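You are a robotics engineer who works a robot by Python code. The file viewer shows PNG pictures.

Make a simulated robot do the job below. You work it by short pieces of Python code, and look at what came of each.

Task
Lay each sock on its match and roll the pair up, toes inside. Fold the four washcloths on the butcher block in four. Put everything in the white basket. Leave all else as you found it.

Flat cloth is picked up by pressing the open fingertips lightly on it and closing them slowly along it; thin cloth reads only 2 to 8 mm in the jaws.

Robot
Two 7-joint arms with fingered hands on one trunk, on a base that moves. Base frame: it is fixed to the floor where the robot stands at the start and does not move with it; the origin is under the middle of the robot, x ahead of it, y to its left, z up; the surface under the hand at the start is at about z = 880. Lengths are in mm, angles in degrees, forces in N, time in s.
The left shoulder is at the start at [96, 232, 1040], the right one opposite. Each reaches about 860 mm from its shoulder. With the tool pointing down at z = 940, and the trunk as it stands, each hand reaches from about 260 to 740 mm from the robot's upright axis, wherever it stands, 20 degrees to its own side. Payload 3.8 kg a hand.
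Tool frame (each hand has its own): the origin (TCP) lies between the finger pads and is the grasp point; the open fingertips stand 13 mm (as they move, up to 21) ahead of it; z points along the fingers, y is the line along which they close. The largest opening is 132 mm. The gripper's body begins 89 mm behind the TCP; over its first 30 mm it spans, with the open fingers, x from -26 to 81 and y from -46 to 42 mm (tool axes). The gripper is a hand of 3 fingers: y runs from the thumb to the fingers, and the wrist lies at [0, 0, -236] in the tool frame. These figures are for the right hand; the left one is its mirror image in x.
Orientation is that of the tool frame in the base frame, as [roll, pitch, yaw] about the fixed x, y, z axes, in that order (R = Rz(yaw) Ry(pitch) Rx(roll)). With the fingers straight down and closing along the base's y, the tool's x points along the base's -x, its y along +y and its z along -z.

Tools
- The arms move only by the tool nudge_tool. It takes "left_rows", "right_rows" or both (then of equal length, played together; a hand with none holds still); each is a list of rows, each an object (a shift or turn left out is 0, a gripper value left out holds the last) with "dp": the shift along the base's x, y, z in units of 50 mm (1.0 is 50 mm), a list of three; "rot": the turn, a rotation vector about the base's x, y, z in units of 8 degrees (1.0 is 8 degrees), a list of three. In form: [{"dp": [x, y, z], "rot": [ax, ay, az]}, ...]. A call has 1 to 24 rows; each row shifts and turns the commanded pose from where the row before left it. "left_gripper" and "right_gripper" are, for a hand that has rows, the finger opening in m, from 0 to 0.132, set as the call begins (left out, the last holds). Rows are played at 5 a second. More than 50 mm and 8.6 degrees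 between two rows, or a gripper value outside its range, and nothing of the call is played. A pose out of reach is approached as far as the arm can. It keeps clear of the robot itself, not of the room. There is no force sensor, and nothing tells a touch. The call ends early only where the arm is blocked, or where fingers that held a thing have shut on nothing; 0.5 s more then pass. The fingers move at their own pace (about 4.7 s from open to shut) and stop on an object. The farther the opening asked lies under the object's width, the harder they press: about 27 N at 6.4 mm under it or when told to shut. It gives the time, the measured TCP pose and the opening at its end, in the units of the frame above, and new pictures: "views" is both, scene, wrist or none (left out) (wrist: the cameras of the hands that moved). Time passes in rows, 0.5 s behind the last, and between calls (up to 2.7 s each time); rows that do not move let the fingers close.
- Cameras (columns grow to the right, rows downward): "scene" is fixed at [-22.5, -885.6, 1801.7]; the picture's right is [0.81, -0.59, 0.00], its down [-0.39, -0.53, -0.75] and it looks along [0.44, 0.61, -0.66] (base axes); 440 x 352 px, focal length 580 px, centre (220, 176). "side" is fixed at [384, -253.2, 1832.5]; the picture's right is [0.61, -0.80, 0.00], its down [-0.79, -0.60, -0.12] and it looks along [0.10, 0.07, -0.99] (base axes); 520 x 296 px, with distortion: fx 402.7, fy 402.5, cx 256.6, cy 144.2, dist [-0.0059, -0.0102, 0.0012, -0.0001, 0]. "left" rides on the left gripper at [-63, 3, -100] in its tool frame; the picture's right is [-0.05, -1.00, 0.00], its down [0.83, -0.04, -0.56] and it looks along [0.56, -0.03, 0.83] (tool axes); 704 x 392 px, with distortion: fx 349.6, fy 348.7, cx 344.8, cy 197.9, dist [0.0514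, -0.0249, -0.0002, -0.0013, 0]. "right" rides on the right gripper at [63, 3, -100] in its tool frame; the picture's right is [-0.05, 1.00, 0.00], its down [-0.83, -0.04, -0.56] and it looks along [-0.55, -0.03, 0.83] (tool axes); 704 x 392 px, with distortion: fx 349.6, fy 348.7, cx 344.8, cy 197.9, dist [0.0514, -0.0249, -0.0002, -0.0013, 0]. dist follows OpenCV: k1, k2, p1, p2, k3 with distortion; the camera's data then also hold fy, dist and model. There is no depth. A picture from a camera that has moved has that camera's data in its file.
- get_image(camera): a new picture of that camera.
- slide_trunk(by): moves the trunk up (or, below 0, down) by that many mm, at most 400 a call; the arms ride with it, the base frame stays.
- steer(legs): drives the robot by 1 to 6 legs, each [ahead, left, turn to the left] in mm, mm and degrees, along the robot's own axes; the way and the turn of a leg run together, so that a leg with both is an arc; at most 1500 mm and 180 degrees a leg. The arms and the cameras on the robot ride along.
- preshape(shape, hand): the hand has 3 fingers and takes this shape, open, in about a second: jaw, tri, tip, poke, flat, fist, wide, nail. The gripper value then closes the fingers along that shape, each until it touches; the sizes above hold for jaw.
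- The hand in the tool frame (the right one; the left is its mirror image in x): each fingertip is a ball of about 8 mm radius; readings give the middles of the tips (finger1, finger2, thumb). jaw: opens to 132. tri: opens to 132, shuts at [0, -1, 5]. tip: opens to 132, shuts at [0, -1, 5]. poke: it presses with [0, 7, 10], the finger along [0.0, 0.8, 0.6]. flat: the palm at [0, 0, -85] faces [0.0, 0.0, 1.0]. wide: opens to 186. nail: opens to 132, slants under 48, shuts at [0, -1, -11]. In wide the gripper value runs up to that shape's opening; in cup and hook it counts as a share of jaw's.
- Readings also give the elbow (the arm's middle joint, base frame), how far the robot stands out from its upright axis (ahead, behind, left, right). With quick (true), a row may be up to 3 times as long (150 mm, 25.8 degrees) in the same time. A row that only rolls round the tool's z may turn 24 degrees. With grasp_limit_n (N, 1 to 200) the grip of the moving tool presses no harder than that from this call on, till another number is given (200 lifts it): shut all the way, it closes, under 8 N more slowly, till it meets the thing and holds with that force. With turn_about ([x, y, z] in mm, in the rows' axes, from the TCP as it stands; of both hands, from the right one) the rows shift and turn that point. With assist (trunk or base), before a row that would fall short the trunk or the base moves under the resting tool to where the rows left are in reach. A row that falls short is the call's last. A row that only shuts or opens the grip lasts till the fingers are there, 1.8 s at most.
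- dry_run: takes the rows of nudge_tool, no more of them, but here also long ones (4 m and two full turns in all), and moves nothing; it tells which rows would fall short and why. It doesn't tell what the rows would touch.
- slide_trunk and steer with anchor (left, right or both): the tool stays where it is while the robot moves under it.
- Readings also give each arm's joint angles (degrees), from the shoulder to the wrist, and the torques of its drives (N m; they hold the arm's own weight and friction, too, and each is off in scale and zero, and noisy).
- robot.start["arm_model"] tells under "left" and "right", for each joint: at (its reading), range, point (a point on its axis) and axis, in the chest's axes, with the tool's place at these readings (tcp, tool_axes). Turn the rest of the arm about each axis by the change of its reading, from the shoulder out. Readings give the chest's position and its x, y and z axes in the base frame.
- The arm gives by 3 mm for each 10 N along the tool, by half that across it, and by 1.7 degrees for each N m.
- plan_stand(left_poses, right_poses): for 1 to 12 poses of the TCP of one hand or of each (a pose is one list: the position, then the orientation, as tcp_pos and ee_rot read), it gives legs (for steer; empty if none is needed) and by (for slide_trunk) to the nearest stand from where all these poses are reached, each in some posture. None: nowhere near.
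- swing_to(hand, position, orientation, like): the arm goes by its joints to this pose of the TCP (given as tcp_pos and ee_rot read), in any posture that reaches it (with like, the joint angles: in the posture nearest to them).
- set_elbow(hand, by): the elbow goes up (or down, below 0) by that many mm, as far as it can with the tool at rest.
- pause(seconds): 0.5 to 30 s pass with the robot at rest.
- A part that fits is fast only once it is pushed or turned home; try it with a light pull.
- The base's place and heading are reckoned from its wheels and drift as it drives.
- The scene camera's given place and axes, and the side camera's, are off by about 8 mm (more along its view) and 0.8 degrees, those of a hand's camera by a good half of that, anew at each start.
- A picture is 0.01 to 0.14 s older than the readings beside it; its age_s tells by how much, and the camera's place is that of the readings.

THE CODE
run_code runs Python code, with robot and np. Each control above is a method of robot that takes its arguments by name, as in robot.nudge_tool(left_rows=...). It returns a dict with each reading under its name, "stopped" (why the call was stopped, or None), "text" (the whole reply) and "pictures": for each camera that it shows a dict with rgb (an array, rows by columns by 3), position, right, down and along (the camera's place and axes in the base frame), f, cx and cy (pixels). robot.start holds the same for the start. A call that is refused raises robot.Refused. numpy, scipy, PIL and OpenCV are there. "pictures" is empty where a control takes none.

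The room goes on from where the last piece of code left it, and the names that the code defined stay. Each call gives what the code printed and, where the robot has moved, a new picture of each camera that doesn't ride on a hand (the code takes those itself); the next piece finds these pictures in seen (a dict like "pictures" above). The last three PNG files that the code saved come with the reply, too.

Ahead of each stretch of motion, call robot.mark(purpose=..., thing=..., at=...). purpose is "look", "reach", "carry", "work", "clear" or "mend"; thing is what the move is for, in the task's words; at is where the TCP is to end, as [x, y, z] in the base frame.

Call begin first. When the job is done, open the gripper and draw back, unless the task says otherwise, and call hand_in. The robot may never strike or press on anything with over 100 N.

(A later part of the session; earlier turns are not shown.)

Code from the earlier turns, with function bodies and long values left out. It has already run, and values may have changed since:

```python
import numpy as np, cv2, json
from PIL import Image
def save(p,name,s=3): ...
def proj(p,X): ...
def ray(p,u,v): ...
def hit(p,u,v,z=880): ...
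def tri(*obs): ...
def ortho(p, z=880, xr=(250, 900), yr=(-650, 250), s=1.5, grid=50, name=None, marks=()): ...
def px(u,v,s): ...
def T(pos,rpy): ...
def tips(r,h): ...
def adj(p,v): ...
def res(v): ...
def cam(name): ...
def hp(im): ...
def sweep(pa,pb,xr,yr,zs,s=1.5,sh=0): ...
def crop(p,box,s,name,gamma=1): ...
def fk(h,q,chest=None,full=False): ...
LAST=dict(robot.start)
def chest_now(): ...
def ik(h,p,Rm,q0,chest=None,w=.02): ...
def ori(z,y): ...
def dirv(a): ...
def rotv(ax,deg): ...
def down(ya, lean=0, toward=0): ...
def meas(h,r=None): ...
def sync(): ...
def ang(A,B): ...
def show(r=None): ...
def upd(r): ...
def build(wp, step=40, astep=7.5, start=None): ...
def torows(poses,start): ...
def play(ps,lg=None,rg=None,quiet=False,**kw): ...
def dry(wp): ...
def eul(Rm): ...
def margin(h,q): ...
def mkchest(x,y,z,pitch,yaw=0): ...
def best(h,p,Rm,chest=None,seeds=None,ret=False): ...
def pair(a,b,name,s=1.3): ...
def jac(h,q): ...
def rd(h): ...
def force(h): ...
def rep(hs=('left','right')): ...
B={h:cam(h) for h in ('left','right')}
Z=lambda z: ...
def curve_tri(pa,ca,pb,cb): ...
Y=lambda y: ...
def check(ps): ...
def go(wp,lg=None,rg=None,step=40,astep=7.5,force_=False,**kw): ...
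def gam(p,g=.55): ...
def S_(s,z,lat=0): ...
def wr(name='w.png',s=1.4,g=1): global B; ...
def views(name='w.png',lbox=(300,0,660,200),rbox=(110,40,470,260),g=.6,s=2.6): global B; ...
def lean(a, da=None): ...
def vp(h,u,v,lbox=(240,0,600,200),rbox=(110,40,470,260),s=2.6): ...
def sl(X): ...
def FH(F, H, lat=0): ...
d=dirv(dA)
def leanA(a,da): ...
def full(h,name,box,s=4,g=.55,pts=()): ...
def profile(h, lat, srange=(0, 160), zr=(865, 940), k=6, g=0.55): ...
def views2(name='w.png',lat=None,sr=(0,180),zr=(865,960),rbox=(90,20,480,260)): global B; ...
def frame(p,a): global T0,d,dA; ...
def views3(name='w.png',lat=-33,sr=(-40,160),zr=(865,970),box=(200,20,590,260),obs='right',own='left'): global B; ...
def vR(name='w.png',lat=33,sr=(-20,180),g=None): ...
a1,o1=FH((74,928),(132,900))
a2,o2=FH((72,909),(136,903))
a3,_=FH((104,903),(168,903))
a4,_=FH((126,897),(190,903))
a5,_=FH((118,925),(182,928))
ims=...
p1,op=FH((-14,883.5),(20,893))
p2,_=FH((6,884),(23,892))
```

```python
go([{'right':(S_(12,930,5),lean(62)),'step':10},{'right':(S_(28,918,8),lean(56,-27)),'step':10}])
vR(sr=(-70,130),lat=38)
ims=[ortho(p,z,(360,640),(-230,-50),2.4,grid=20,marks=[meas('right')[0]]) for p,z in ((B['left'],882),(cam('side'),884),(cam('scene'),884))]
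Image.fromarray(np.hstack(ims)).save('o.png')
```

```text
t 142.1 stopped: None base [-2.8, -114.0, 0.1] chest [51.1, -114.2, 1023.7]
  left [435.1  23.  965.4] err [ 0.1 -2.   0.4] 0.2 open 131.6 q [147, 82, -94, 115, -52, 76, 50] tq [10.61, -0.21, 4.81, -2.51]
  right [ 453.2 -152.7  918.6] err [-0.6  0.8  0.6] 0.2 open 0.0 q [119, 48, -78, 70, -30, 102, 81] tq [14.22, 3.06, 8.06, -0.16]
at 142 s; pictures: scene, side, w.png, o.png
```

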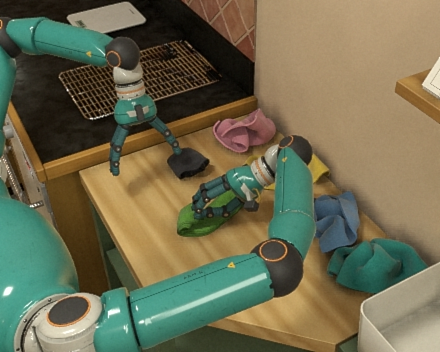

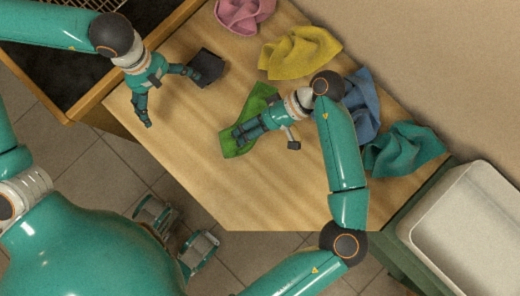

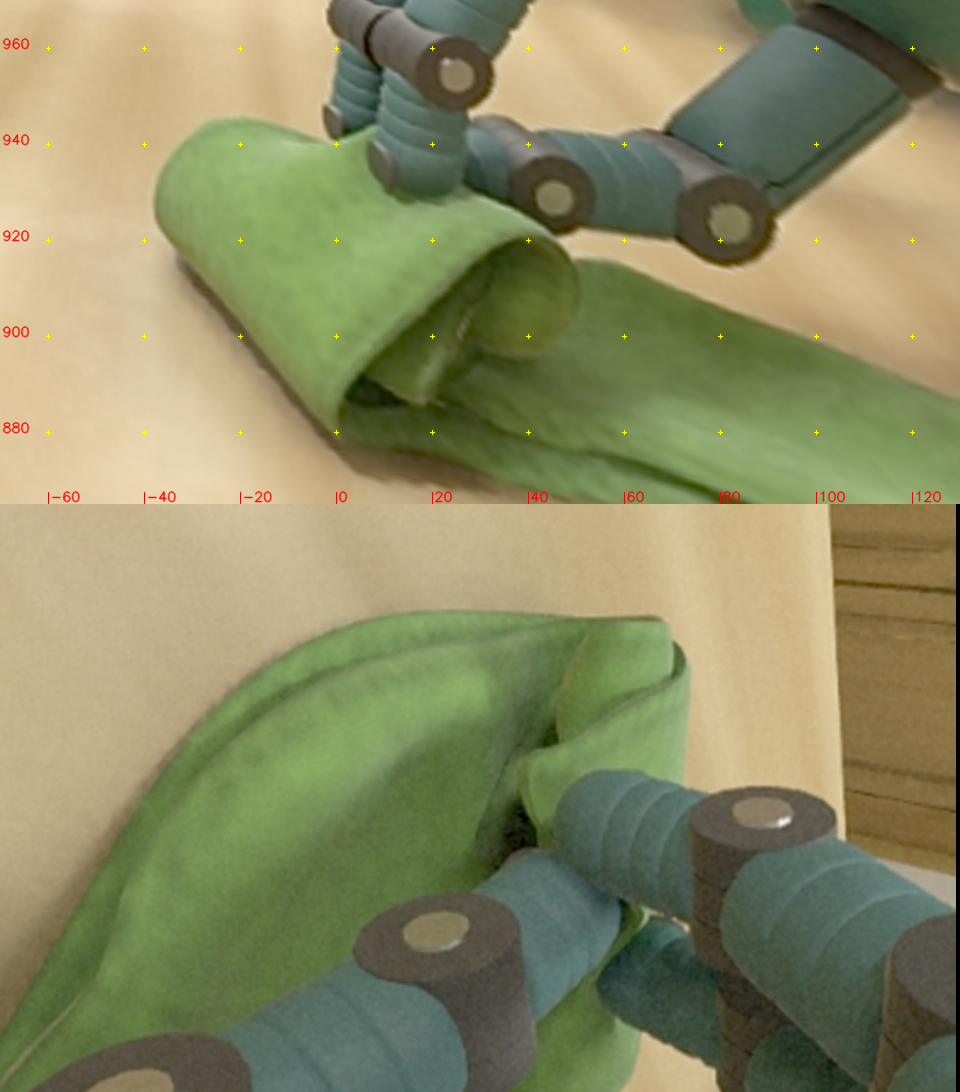

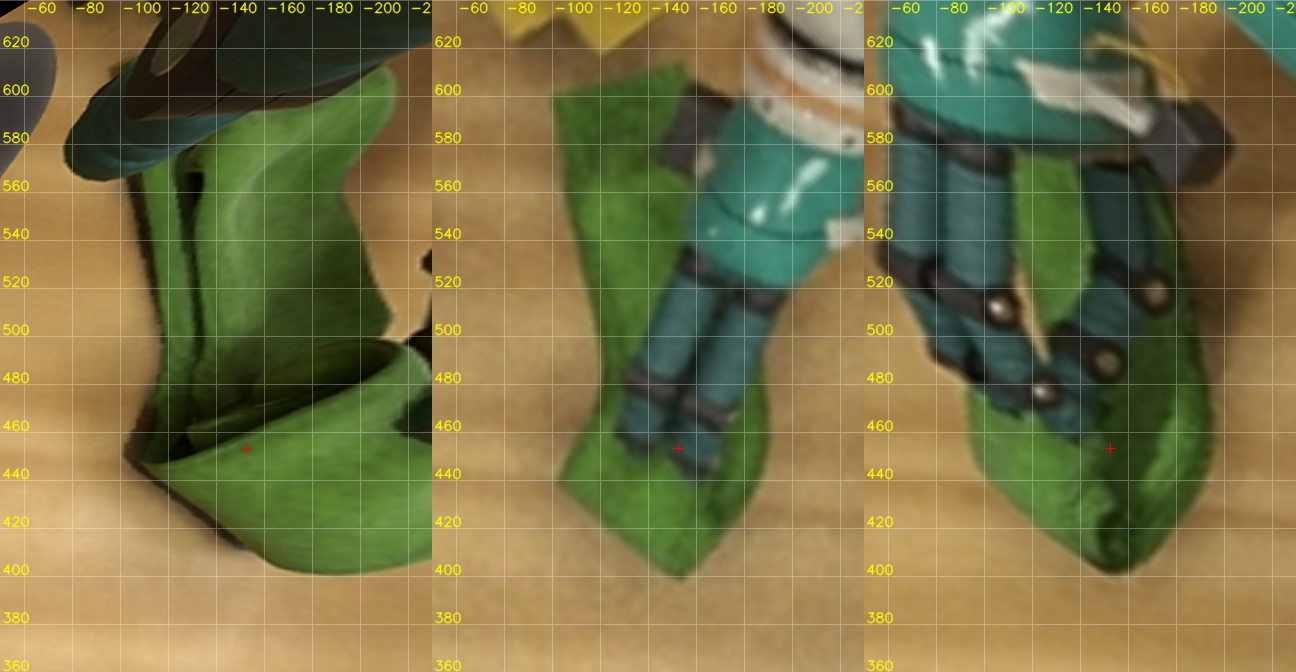

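```python
frame((420,-134),-20)
go([{'right':(S_(46,911),lean(52,-22)),'n':3},{'right':(S_(50,902),lean(46,-14)),'n':2}])
vR('w0.png',sr=(-50,150),lat=33)
go([{'right':(S_(50,904),lean(46,-14)),'n':3}],rg=18,grasp_limit_n=200,quiet=True)
go([{'right':(S_(60,910),lean(38,-14)),'n':3},{'right':(S_(60,942),lean(18,-14)),'n':3}],rg=30)
vR(sr=(-50,150),lat=33)
ims=[ortho(p,z,(360,640),(-230,-50),2.4,grid=20) for p,z in ((B['left'],882),(B['right'],888),(cam('side'),888))]
Image.fromarray(np.hstack(ims)).save('o.png')
```

```text
t 143.7 stopped: None base [-2.8, -114.0, 0.1] chest [51.0, -114.3, 1023.7]
  left [435.   22.9 965.4] err [ 0.  -2.1  0.4] 0.2 open 131.6 q [147, 82, -94, 115, -52, 76, 50] tq [10.93, -0.52, 5.0, -2.43]
  right [ 466.2 -150.9  901.7] err [-0.8  0.2 -0.3] 0.2 open 0.0 q [123, 41, -80, 64, -40, 109, 71] tq [14.76, 2.95, 7.54, -0.29]
t 147.8 stopped: None base [-2.8, -114.0, 0.1] chest [51.2, -114.2, 1023.2]
  left [435.1  23.  965.4] err [ 0.1 -2.   0.4] 0.1 open 131.6 q [147, 82, -94, 115, -52, 77, 50] tq [10.98, -0.75, 4.79, -2.41]
  right [ 475.6 -153.1  942.2] err [-0.8  1.4  0.2] 0.2 open 30.6 q [135, 49, -82, 84, -54, 97, 80] tq [12.74, 2.16, 8.39, -2.66]
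at 148 s; pictures: scene, side, w0.png, w.png, o.png
```

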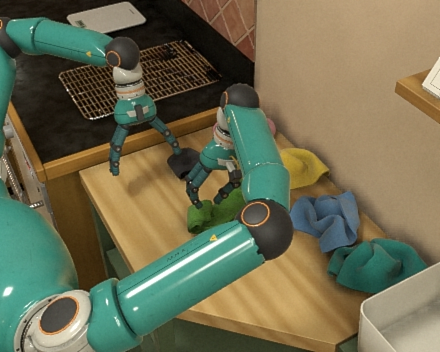

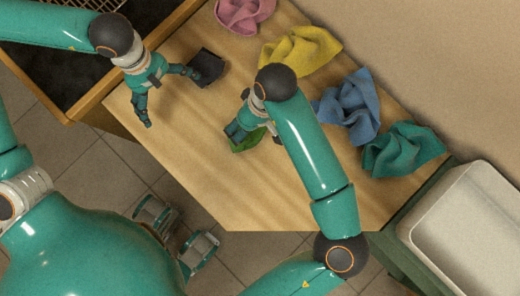

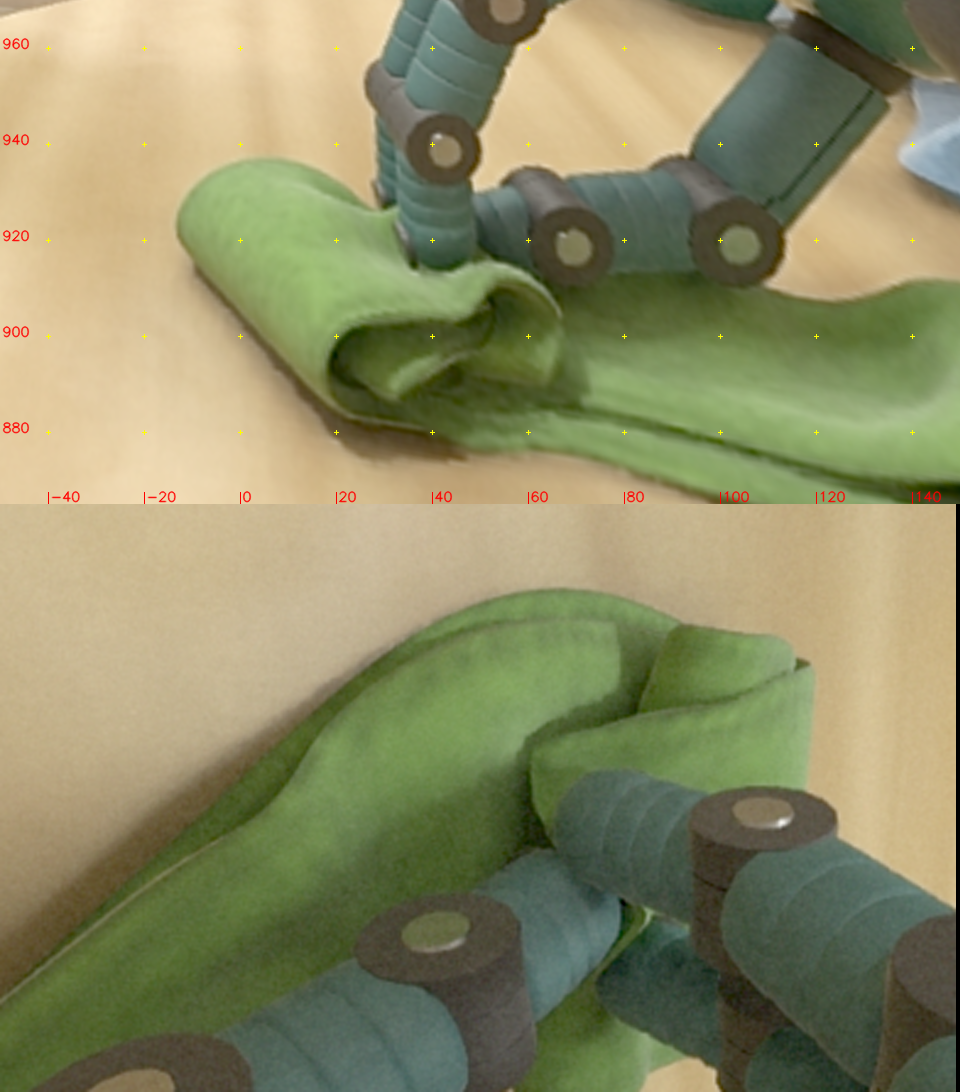

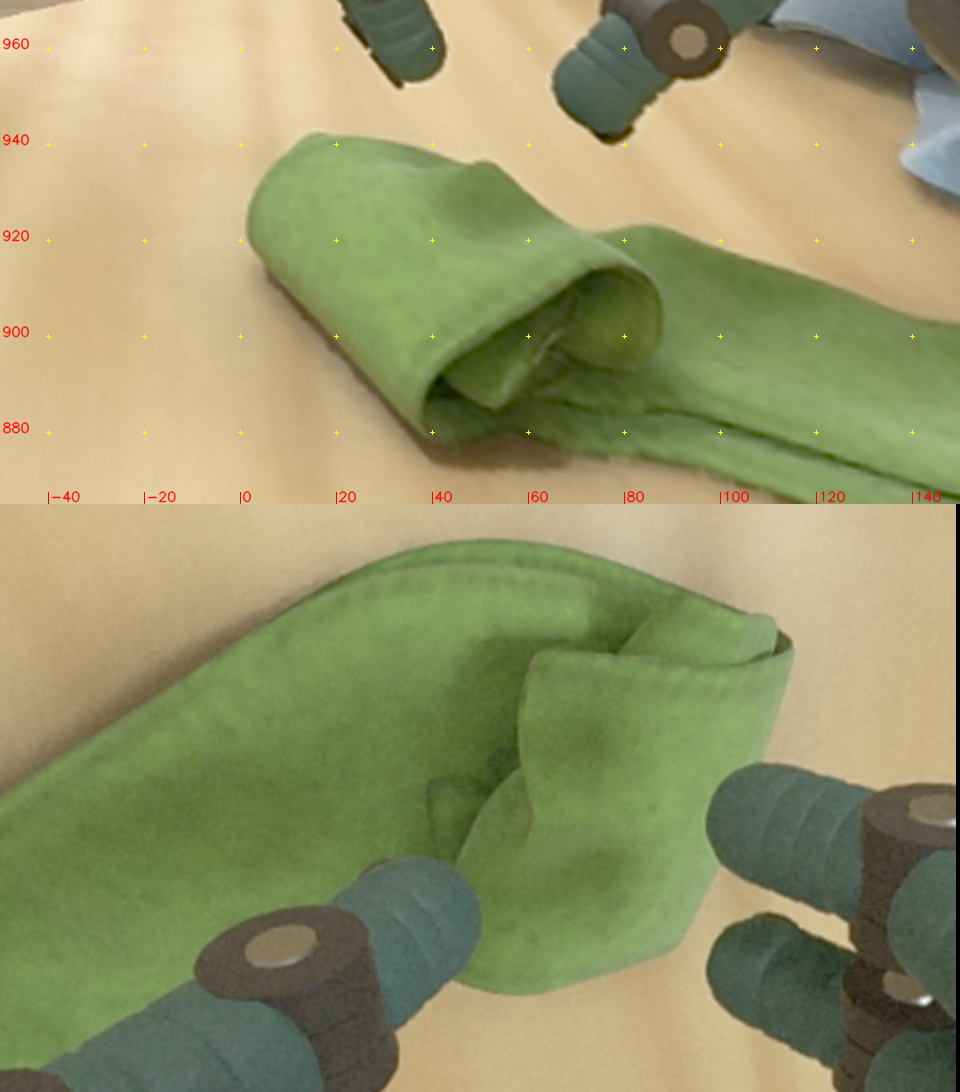

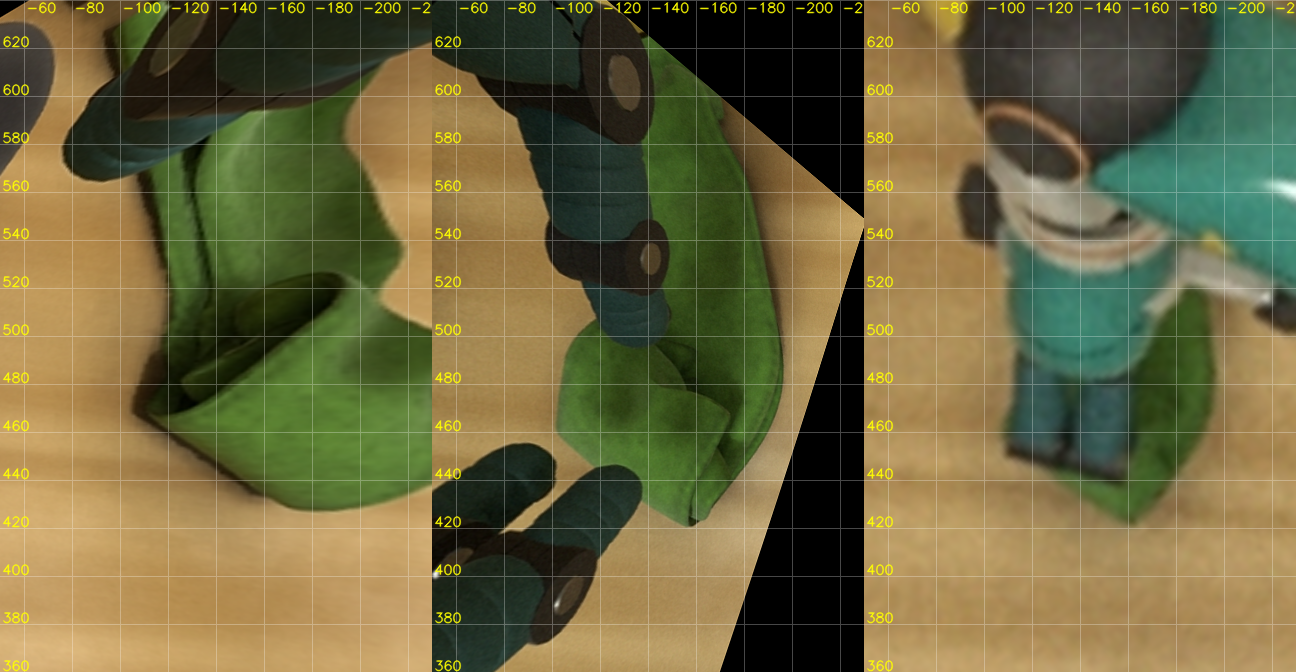

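```python
frame((440,-133),-33)
p1,op=FH((-14,883.5),(29,900));print(op)
robot.mark(purpose='work',thing='green roll',at=[455,-100,910])
go([{'right':(S_(15,940),lean(-5,-26)),'left':((430,85,968),None),'n':4},{'right':(p1[0]+Z(18)-2*d,p1[1]),'n':3},{'right':p1,'step':10}],rg=op)
p2,_=FH((8,885),(25,896))
go([{'right':p2,'n':5},{'n':2}],rg=0,grasp_limit_n=12)
print(LAST['right_fingertips'])
vR('w0.png',sr=(-60,140))
go([{'right':((425,-122,912),lean(-14,-28)),'n':4},{'right':((400,-100,928),lean(4,-18)),'n':4},{'right':((410,-96,934),lean(22,-8)),'n':3}],astep=8.2)
frame((390,-96),-5)
vR(sr=(-40,160))
ims=[ortho(p,z,(340,640),(-220,-40),2.4,grid=20,marks=[meas('right')[0]]) for p,z in ((B['left'],882),(B['right'],886),(cam('side'),886))]
Image.fromarray(np.hstack(ims)).save('o.png')
```

```text
30.05702986515739
t 149.8 stopped: None base [-2.8, -114.1, 0.1] chest [50.9, -114.3, 1024.0]
  left [430.4  83.  968.3] err [ 0.4 -2.   0.3] 0.1 open 131.6 q [146, 91, -93, 116, -52, 82, 44] tq [9.95, -1.29, 5.02, -2.21]
  right [ 442.9 -134.5  896.5] err [-1.3  1.2  0.9] 0.3 open 30.6 q [149, 42, -94, 114, -81, 86, 132] tq [9.7, 2.77, 6.35, -2.69]
t 151.7 stopped: None base [-2.8, -114.0, 0.1] chest [50.9, -114.3, 1024.0]
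  left [430.4  83.  968.3] err [ 0.4 -2.   0.3] 0.1 open 131.6 q [146, 91, -93, 116, -52, 82, 44] tq [9.81, -1.23, 4.9, -2.16]
  right [ 449.7 -139.1  894. ] err [-1.4  1.1  0.3] 0.0 open 0.7 q [152, 37, -98, 117, -88, 90, 140] tq [9.81, 3.23, 6.39, -3.21]
[[12.3, 5.6, 6.0], [-12.1, 7.1, 6.2], [-0.4, -17.0, 4.9]]
t 154.9 stopped: None base [-2.7, -114.1, 0.1] chest [51.1, -114.4, 1023.6]
  left [430.5  82.9 968.4] err [ 0.5 -2.1  0.4] 0.1 open 131.6 q [146, 91, -93, 116, -52, 82, 44] tq [9.78, -1.45, 4.93, -2.18]
  right [408.7 -95.6 934. ] err [-1.3  0.4  0. ] 0.3 open 0.0 q [135, 43, -79, 90, -51, 94, 86] tq [13.07, 2.76, 8.51, -1.89]
at 157 s; pictures: scene, side, w0.png, w.png, o.png
```

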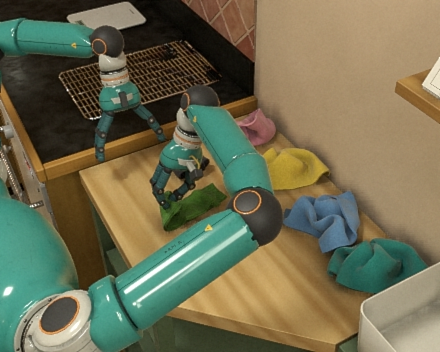

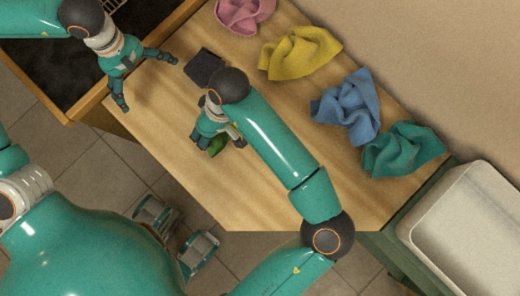

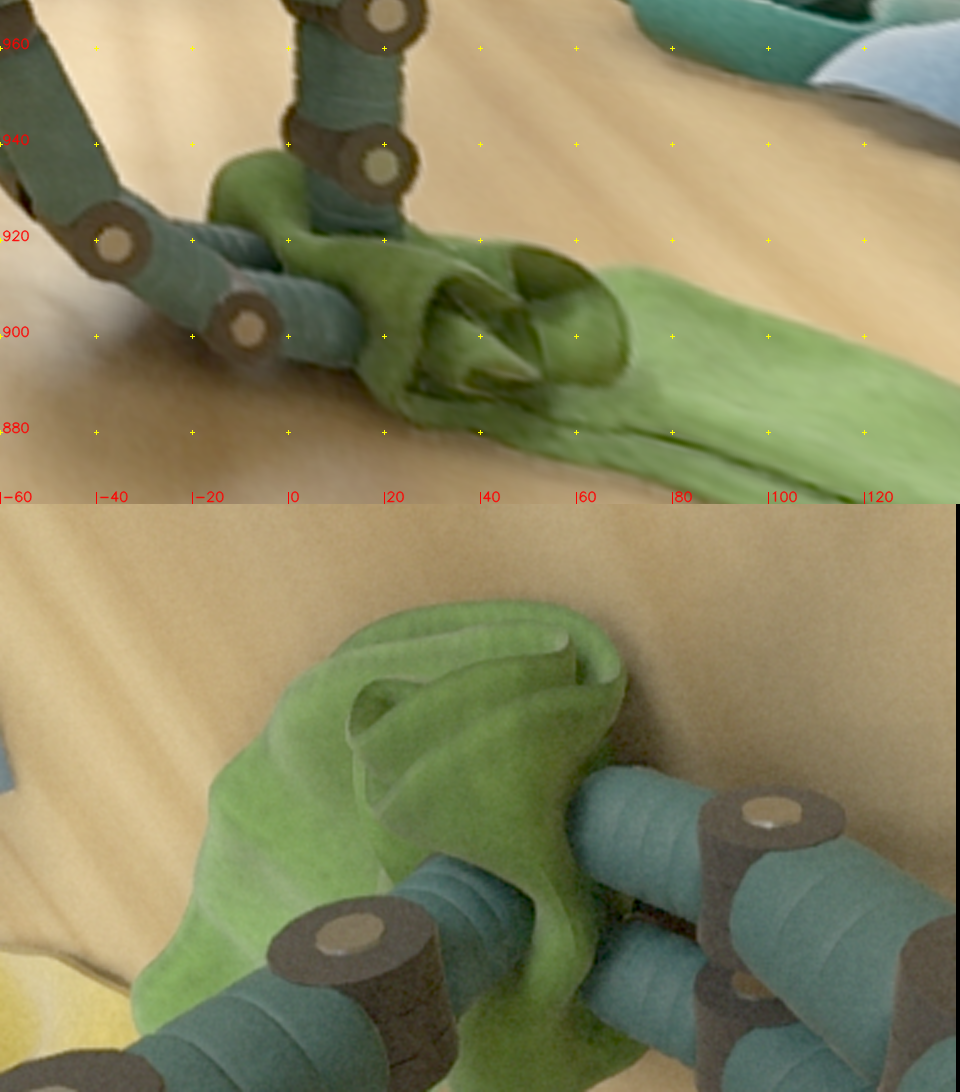

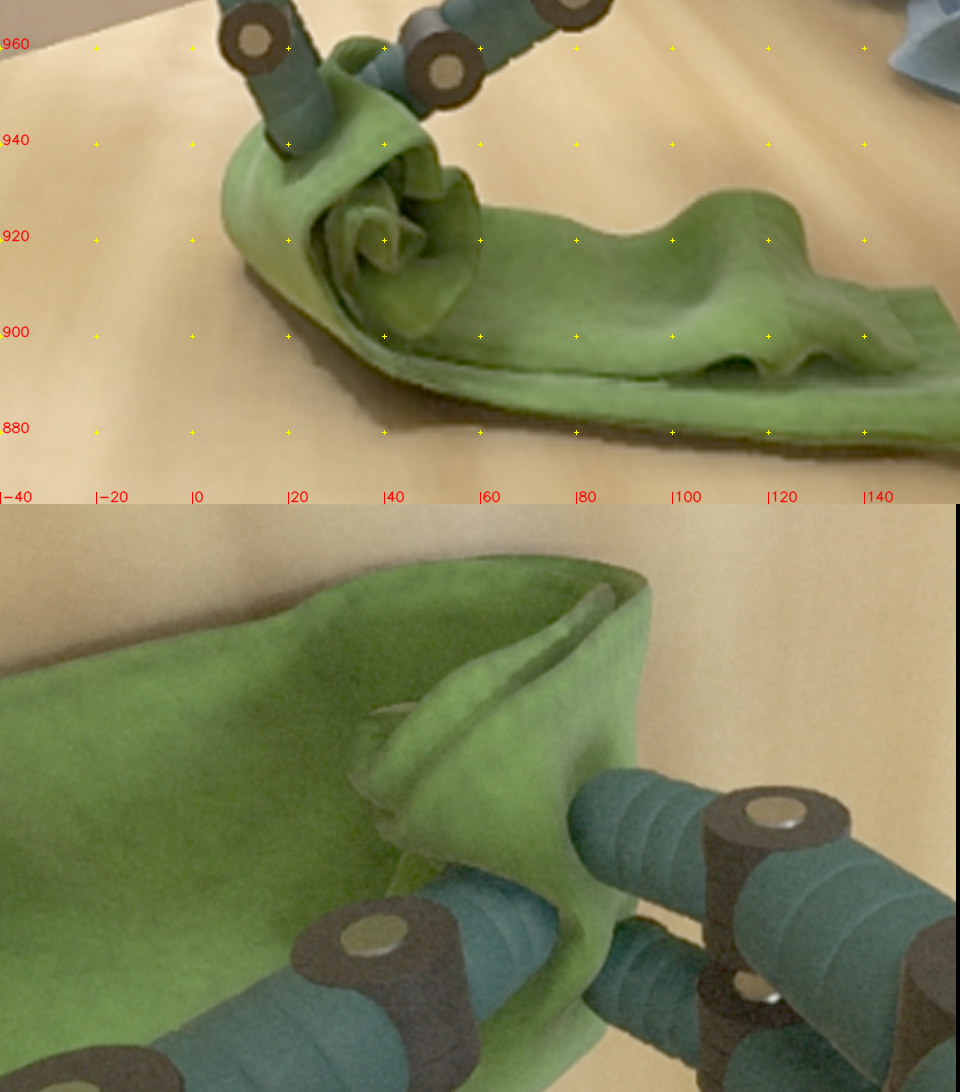

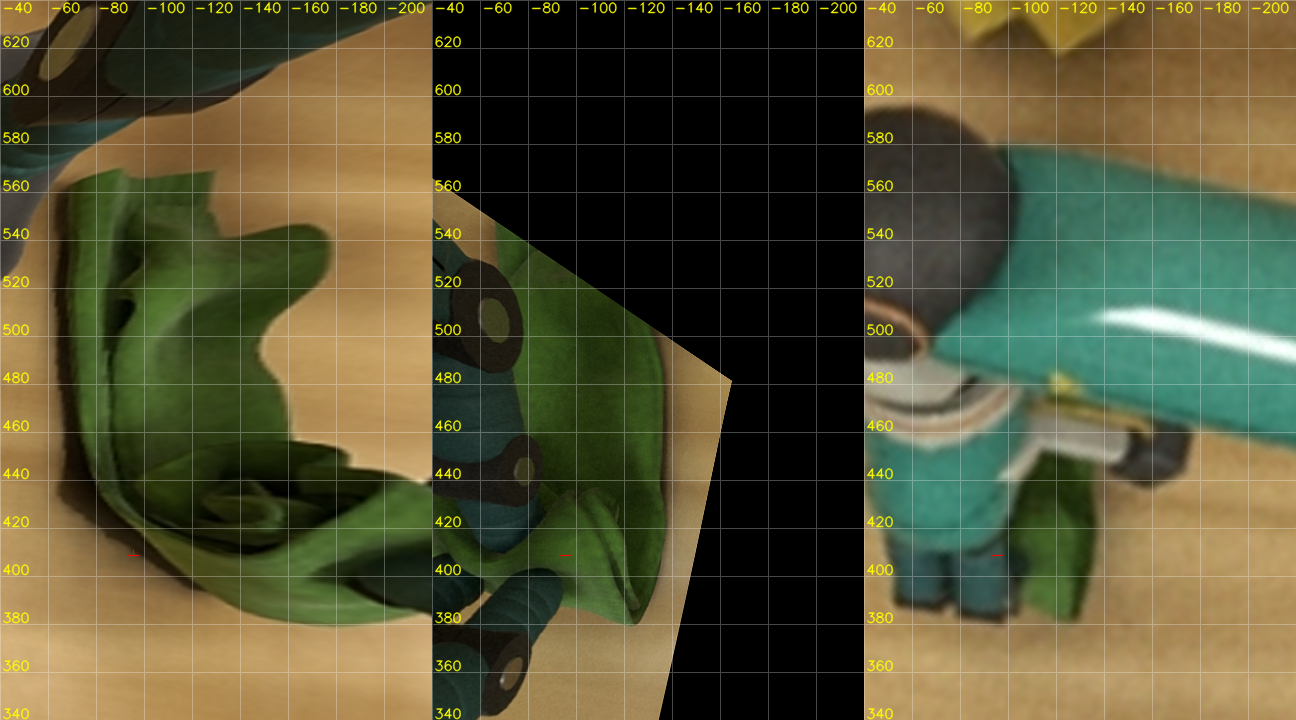

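```python
frame((400,-100),0)
go([{'right':(S_(28,928,2),lean(42,-5)),'n':3},{'right':(S_(48,917),lean(52,-3)),'n':3},{'right':(S_(57,906),lean(46,-2)),'n':2}])
vR('w0.png',sr=(-30,170))
go([{'right':(S_(57,908),lean(46,-2)),'n':3}],rg=22,grasp_limit_n=200,quiet=True)
go([{'right':(S_(64,918),lean(36,-2)),'n':3},{'right':(S_(58,952),lean(14,-2)),'n':3},{'right':(S_(30,955),lean(-6,-4)),'n':3}],rg=38)
vR(sr=(-30,170))
ims=[ortho(p,z,(340,640),(-200,-20),2.4,grid=20) for p,z in ((B['left'],882),(B['right'],890),(cam('side'),888))]
Image.fromarray(np.hstack(ims)).save('o.png')
```

```text
t 160.4 stopped: None base [-2.8, -114.1, 0.1] chest [50.9, -114.2, 1024.3]
  left [430.4  82.9 968.1] err [ 0.4 -2.1  0.1] 0.1 open 131.6 q [147, 91, -95, 116, -52, 81, 43] tq [10.12, -1.48, 4.89, -2.23]
  right [456.1 -99.9 906. ] err [-0.9  0.1  0. ] 0.2 open 0.0 q [132, 28, -94, 52, -32, 112, 57] tq [14.59, 3.24, 6.68, -2.45]
t 164.3 stopped: None base [-2.8, -114.1, 0.1] chest [51.4, -114.4, 1022.6]
  left [430.6  82.9 968.3] err [ 0.6 -2.1  0.3] 0.1 open 131.6 q [147, 91, -95, 116, -52, 82, 43] tq [10.35, -1.33, 4.83, -2.45]
  right [429.3 -99.4 954.8] err [-0.7  0.6 -0.2] 0.1 open 38.1 q [155, 46, -94, 105, -62, 80, 90] tq [10.76, 2.41, 7.88, -4.85]
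at 164 s; pictures: scene, side, w0.png, w.png, o.png
```

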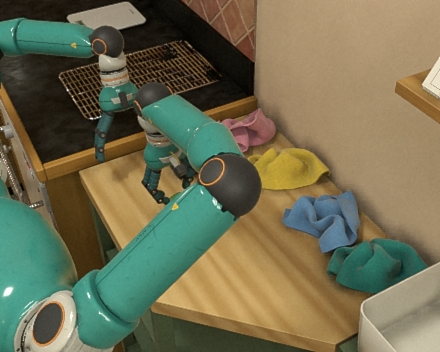

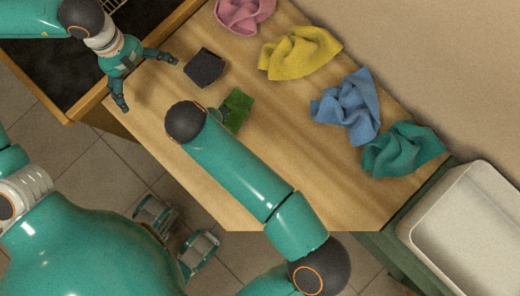

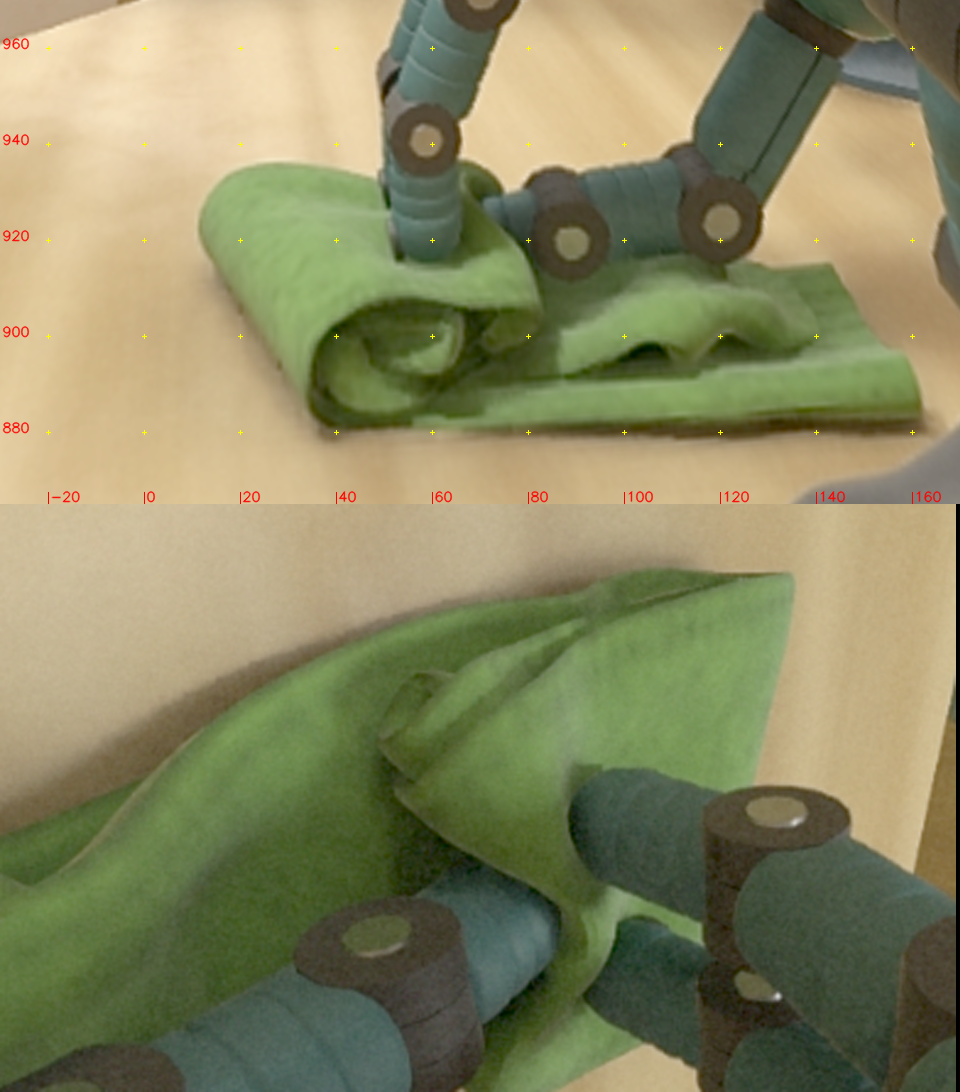

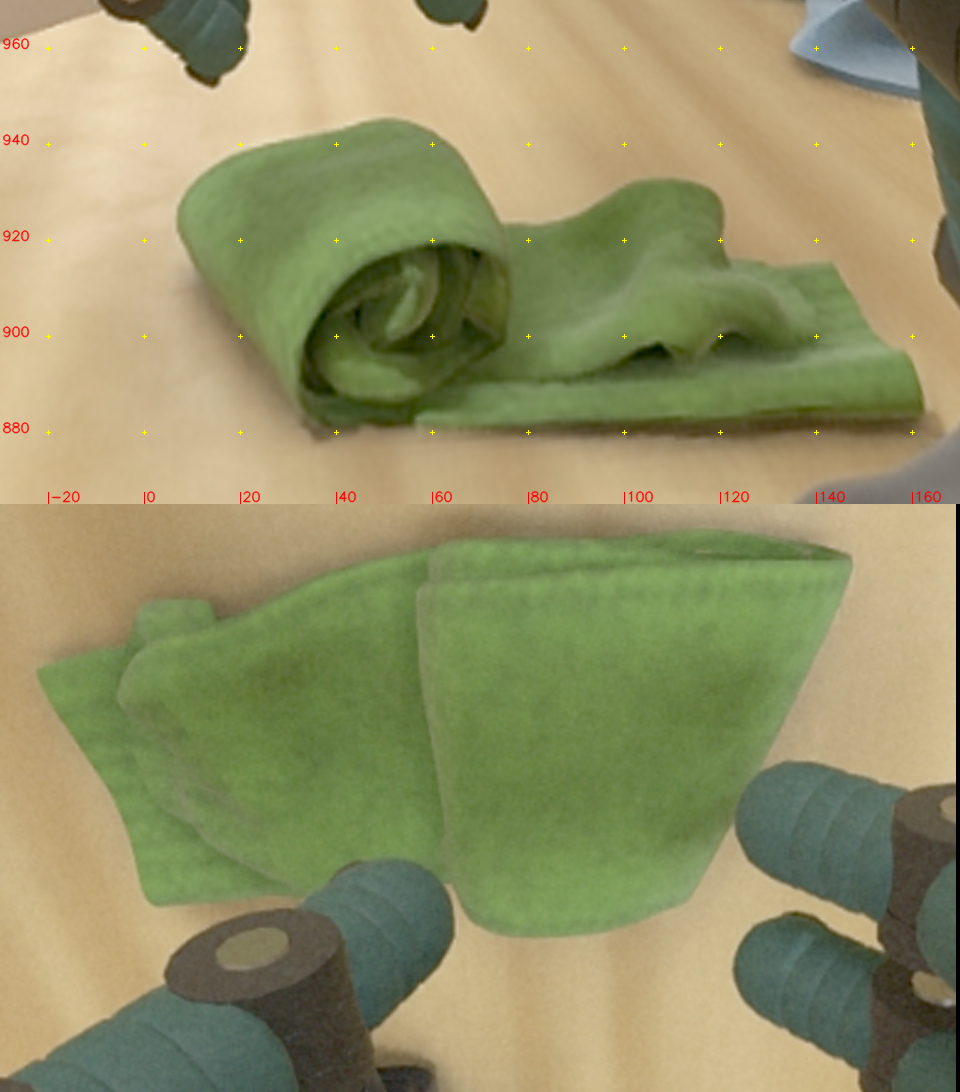

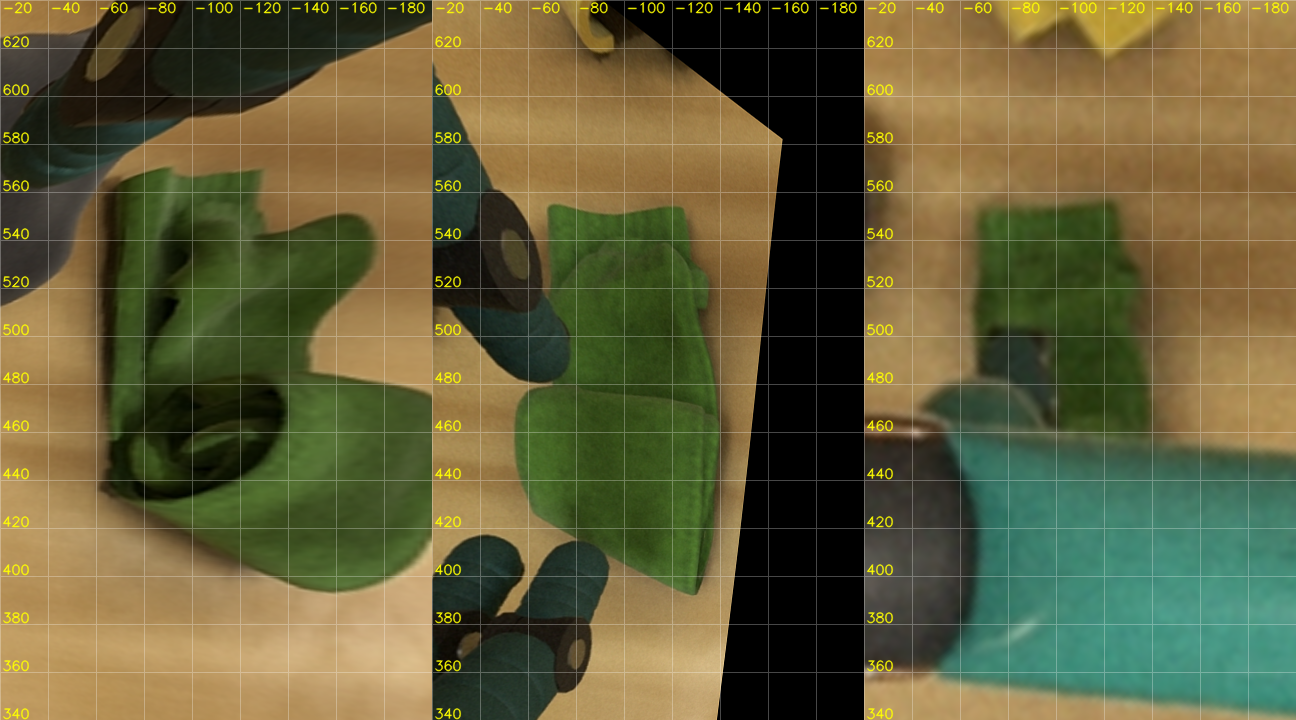

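```python
frame((410,-97),-18)
p1,op=FH((-15,883.5),(36,903));print(op)
robot.mark(purpose='work',thing='green roll',at=[440,-20,910])
go([{'right':(p1[0]+Z(25)-3*d,p1[1]),'n':3},{'right':p1,'step':11}],rg=op)
p2,_=FH((11,885),(28,897))
go([{'right':p2,'n':6},{'n':2}],rg=0,grasp_limit_n=12)
print(LAST['right_fingertips'])
go([{'right':((405,-80,914),lean(-14,-14)),'n':4,'left':((440,115,975),None)},{'right':((372,-30,932),lean(4,-8)),'n':5,'left':((440,150,985),None)},{'right':((380,-18,936),lean(22,-6)),'n':3}],astep=8.2)
frame((360,-18),-5)
vR(sr=(-40,160))
ims=[ortho(p,z,(300,600),(-120,80),2.4,grid=20,marks=[meas('right')[0]]) for p,z in ((B['left'],882),(B['right'],886),(cam('scene'),886))]
Image.fromarray(np.hstack(ims)).save('o.png')
```

```text
38.60082416960389
t 165.9 stopped: None base [-2.8, -114.0, 0.1] chest [50.7, -114.2, 1023.4]
  left [430.3  82.9 968.3] err [ 0.3 -2.1  0.3] 0.1 open 131.6 q [147, 91, -95, 116, -52, 82, 43] tq [9.76, -1.37, 4.88, -2.22]
  right [416.8 -98.7 898. ] err [-0.8  0.8  0.9] 0.2 open 38.4 q [150, 39, -92, 118, -82, 83, 125] tq [9.62, 3.04, 6.35, -2.85]
t 168.0 stopped: None base [-2.8, -114.0, 0.1] chest [50.8, -114.2, 1023.6]
  left [430.4  82.9 968.3] err [ 0.4 -2.1  0.3] 0.1 open 131.6 q [147, 91, -95, 116, -52, 82, 43] tq [9.71, -1.41, 4.85, -2.18]
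  right [ 424.5 -100.7  894.6] err [-0.8  1.3  0.5] 0.3 open 0.0 q [151, 33, -94, 122, -94, 90, 136] tq [9.53, 2.91, 6.36, -3.23]
[[11.8, 6.1, 6.1], [-12.4, 6.3, 7.5], [0.4, -17.0, 5.7]]
t 171.1 stopped: None base [-2.8, -114.1, 0.1] chest [50.9, -114.2, 1023.6]
  left [440.4 148.1 985.7] err [ 0.4 -1.9  0.7] 0.1 open 131.6 q [146, 98, -93, 109, -52, 90, 34] tq [9.09, -2.56, 4.88, -2.03]
  right [379.5 -17.6 935.6] err [-0.5  0.4 -0.4] 0.2 open 0.0 q [135, 30, -75, 83, -53, 94, 92] tq [13.4, 3.09, 8.64, -1.49]
at 171 s; pictures: scene, side, w.png, o.png
```

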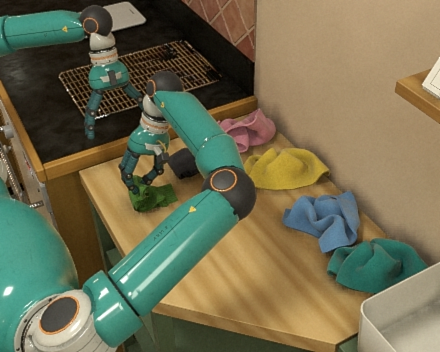

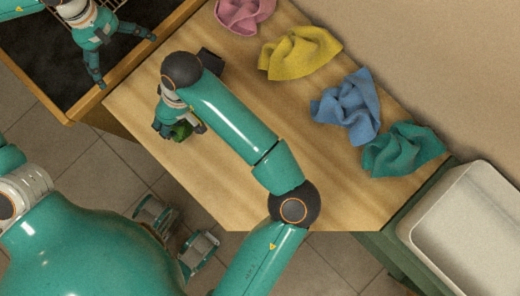

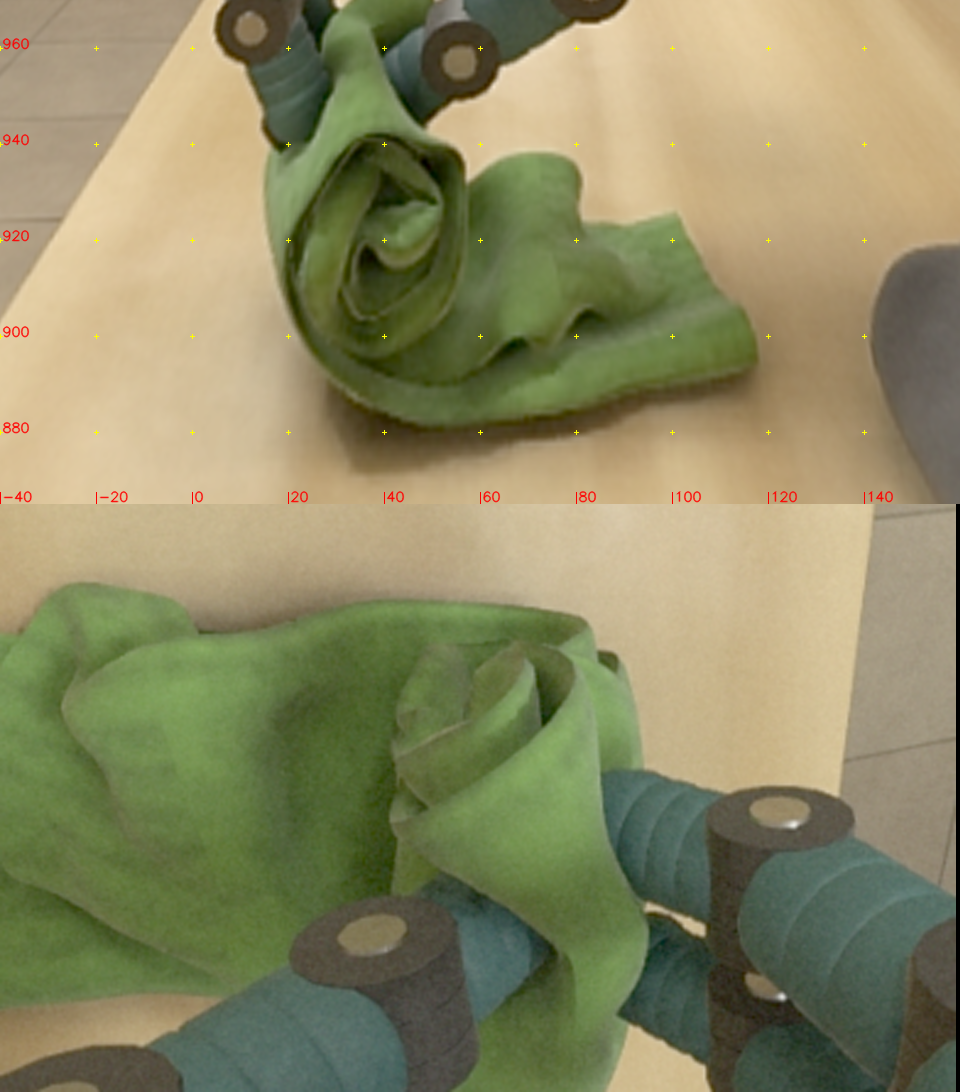

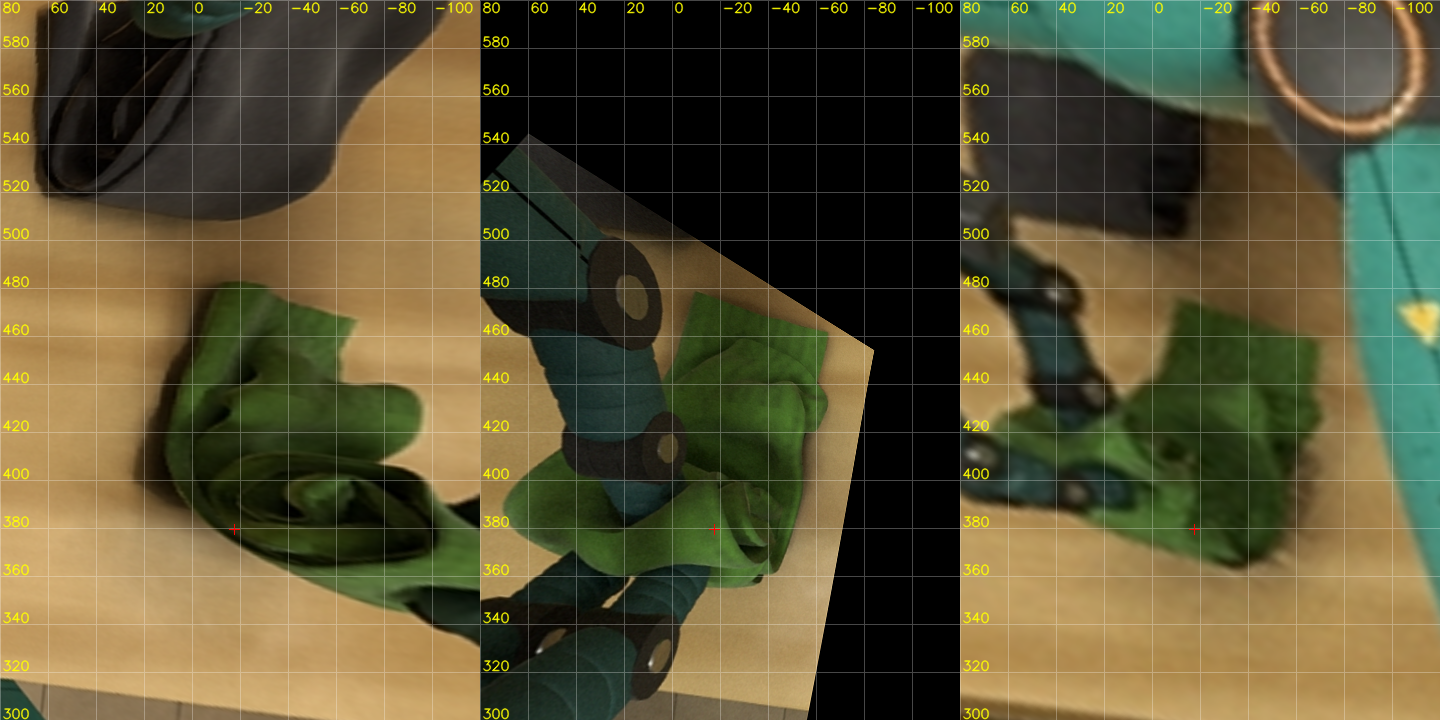

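```python
frame((380,-19),-12)
go([{'right':(S_(24,930),lean(40,-9)),'n':3},{'right':(S_(48,919),lean(52)),'n':3},{'right':(S_(64,906),lean(48)),'n':3},{'right':(S_(66,900),lean(46)),'n':1}])
vR('w0.png',sr=(-40,160))
frame((345,18),-12)
go([{'right':(S_(66,900),lean(46)),'step':15}],quiet=True)
robot.mark(purpose='clear',thing='green roll',at=S_(66,965).tolist())
go([{'right':(S_(66,906),lean(46)),'n':3}],rg=28,grasp_limit_n=200,quiet=True)
go([{'right':(S_(72,920),lean(34)),'n':3},{'right':(S_(66,965),lean(12)),'n':3}])
vR(sr=(-40,160))
```

```text
t 173.5 stopped: None base [-2.8, -114.1, 0.1] chest [50.4, -114.3, 1023.6]
  left [440.  148.  985.9] err [ 0.  -2.   0.9] 0.1 open 131.6 q [146, 98, -93, 109, -52, 90, 34] tq [8.94, -2.01, 4.96, -2.0]
  right [443.6 -32.2 901. ] err [-1.   0.5  1. ] 0.3 open 0.0 q [124, 22, -75, 51, -44, 108, 75] tq [13.52, 3.03, 5.35, -0.89]
t 177.9 stopped: None base [-2.8, -114.1, 0.1] chest [51.0, -114.3, 1024.5]
  left [440.3 148.  985.6] err [ 0.3 -2.   0.6] 0.1 open 131.6 q [146, 98, -93, 109, -52, 90, 34] tq [9.56, -2.09, 5.01, -2.02]
  right [408.9   4.9 964.9] err [-0.7  0.6 -0.1] 0.2 open 27.9 q [143, 27, -78, 78, -56, 94, 96] tq [12.29, 4.21, 8.27, -2.64]
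at 178 s; pictures: scene, side, w0.png, w.png
```

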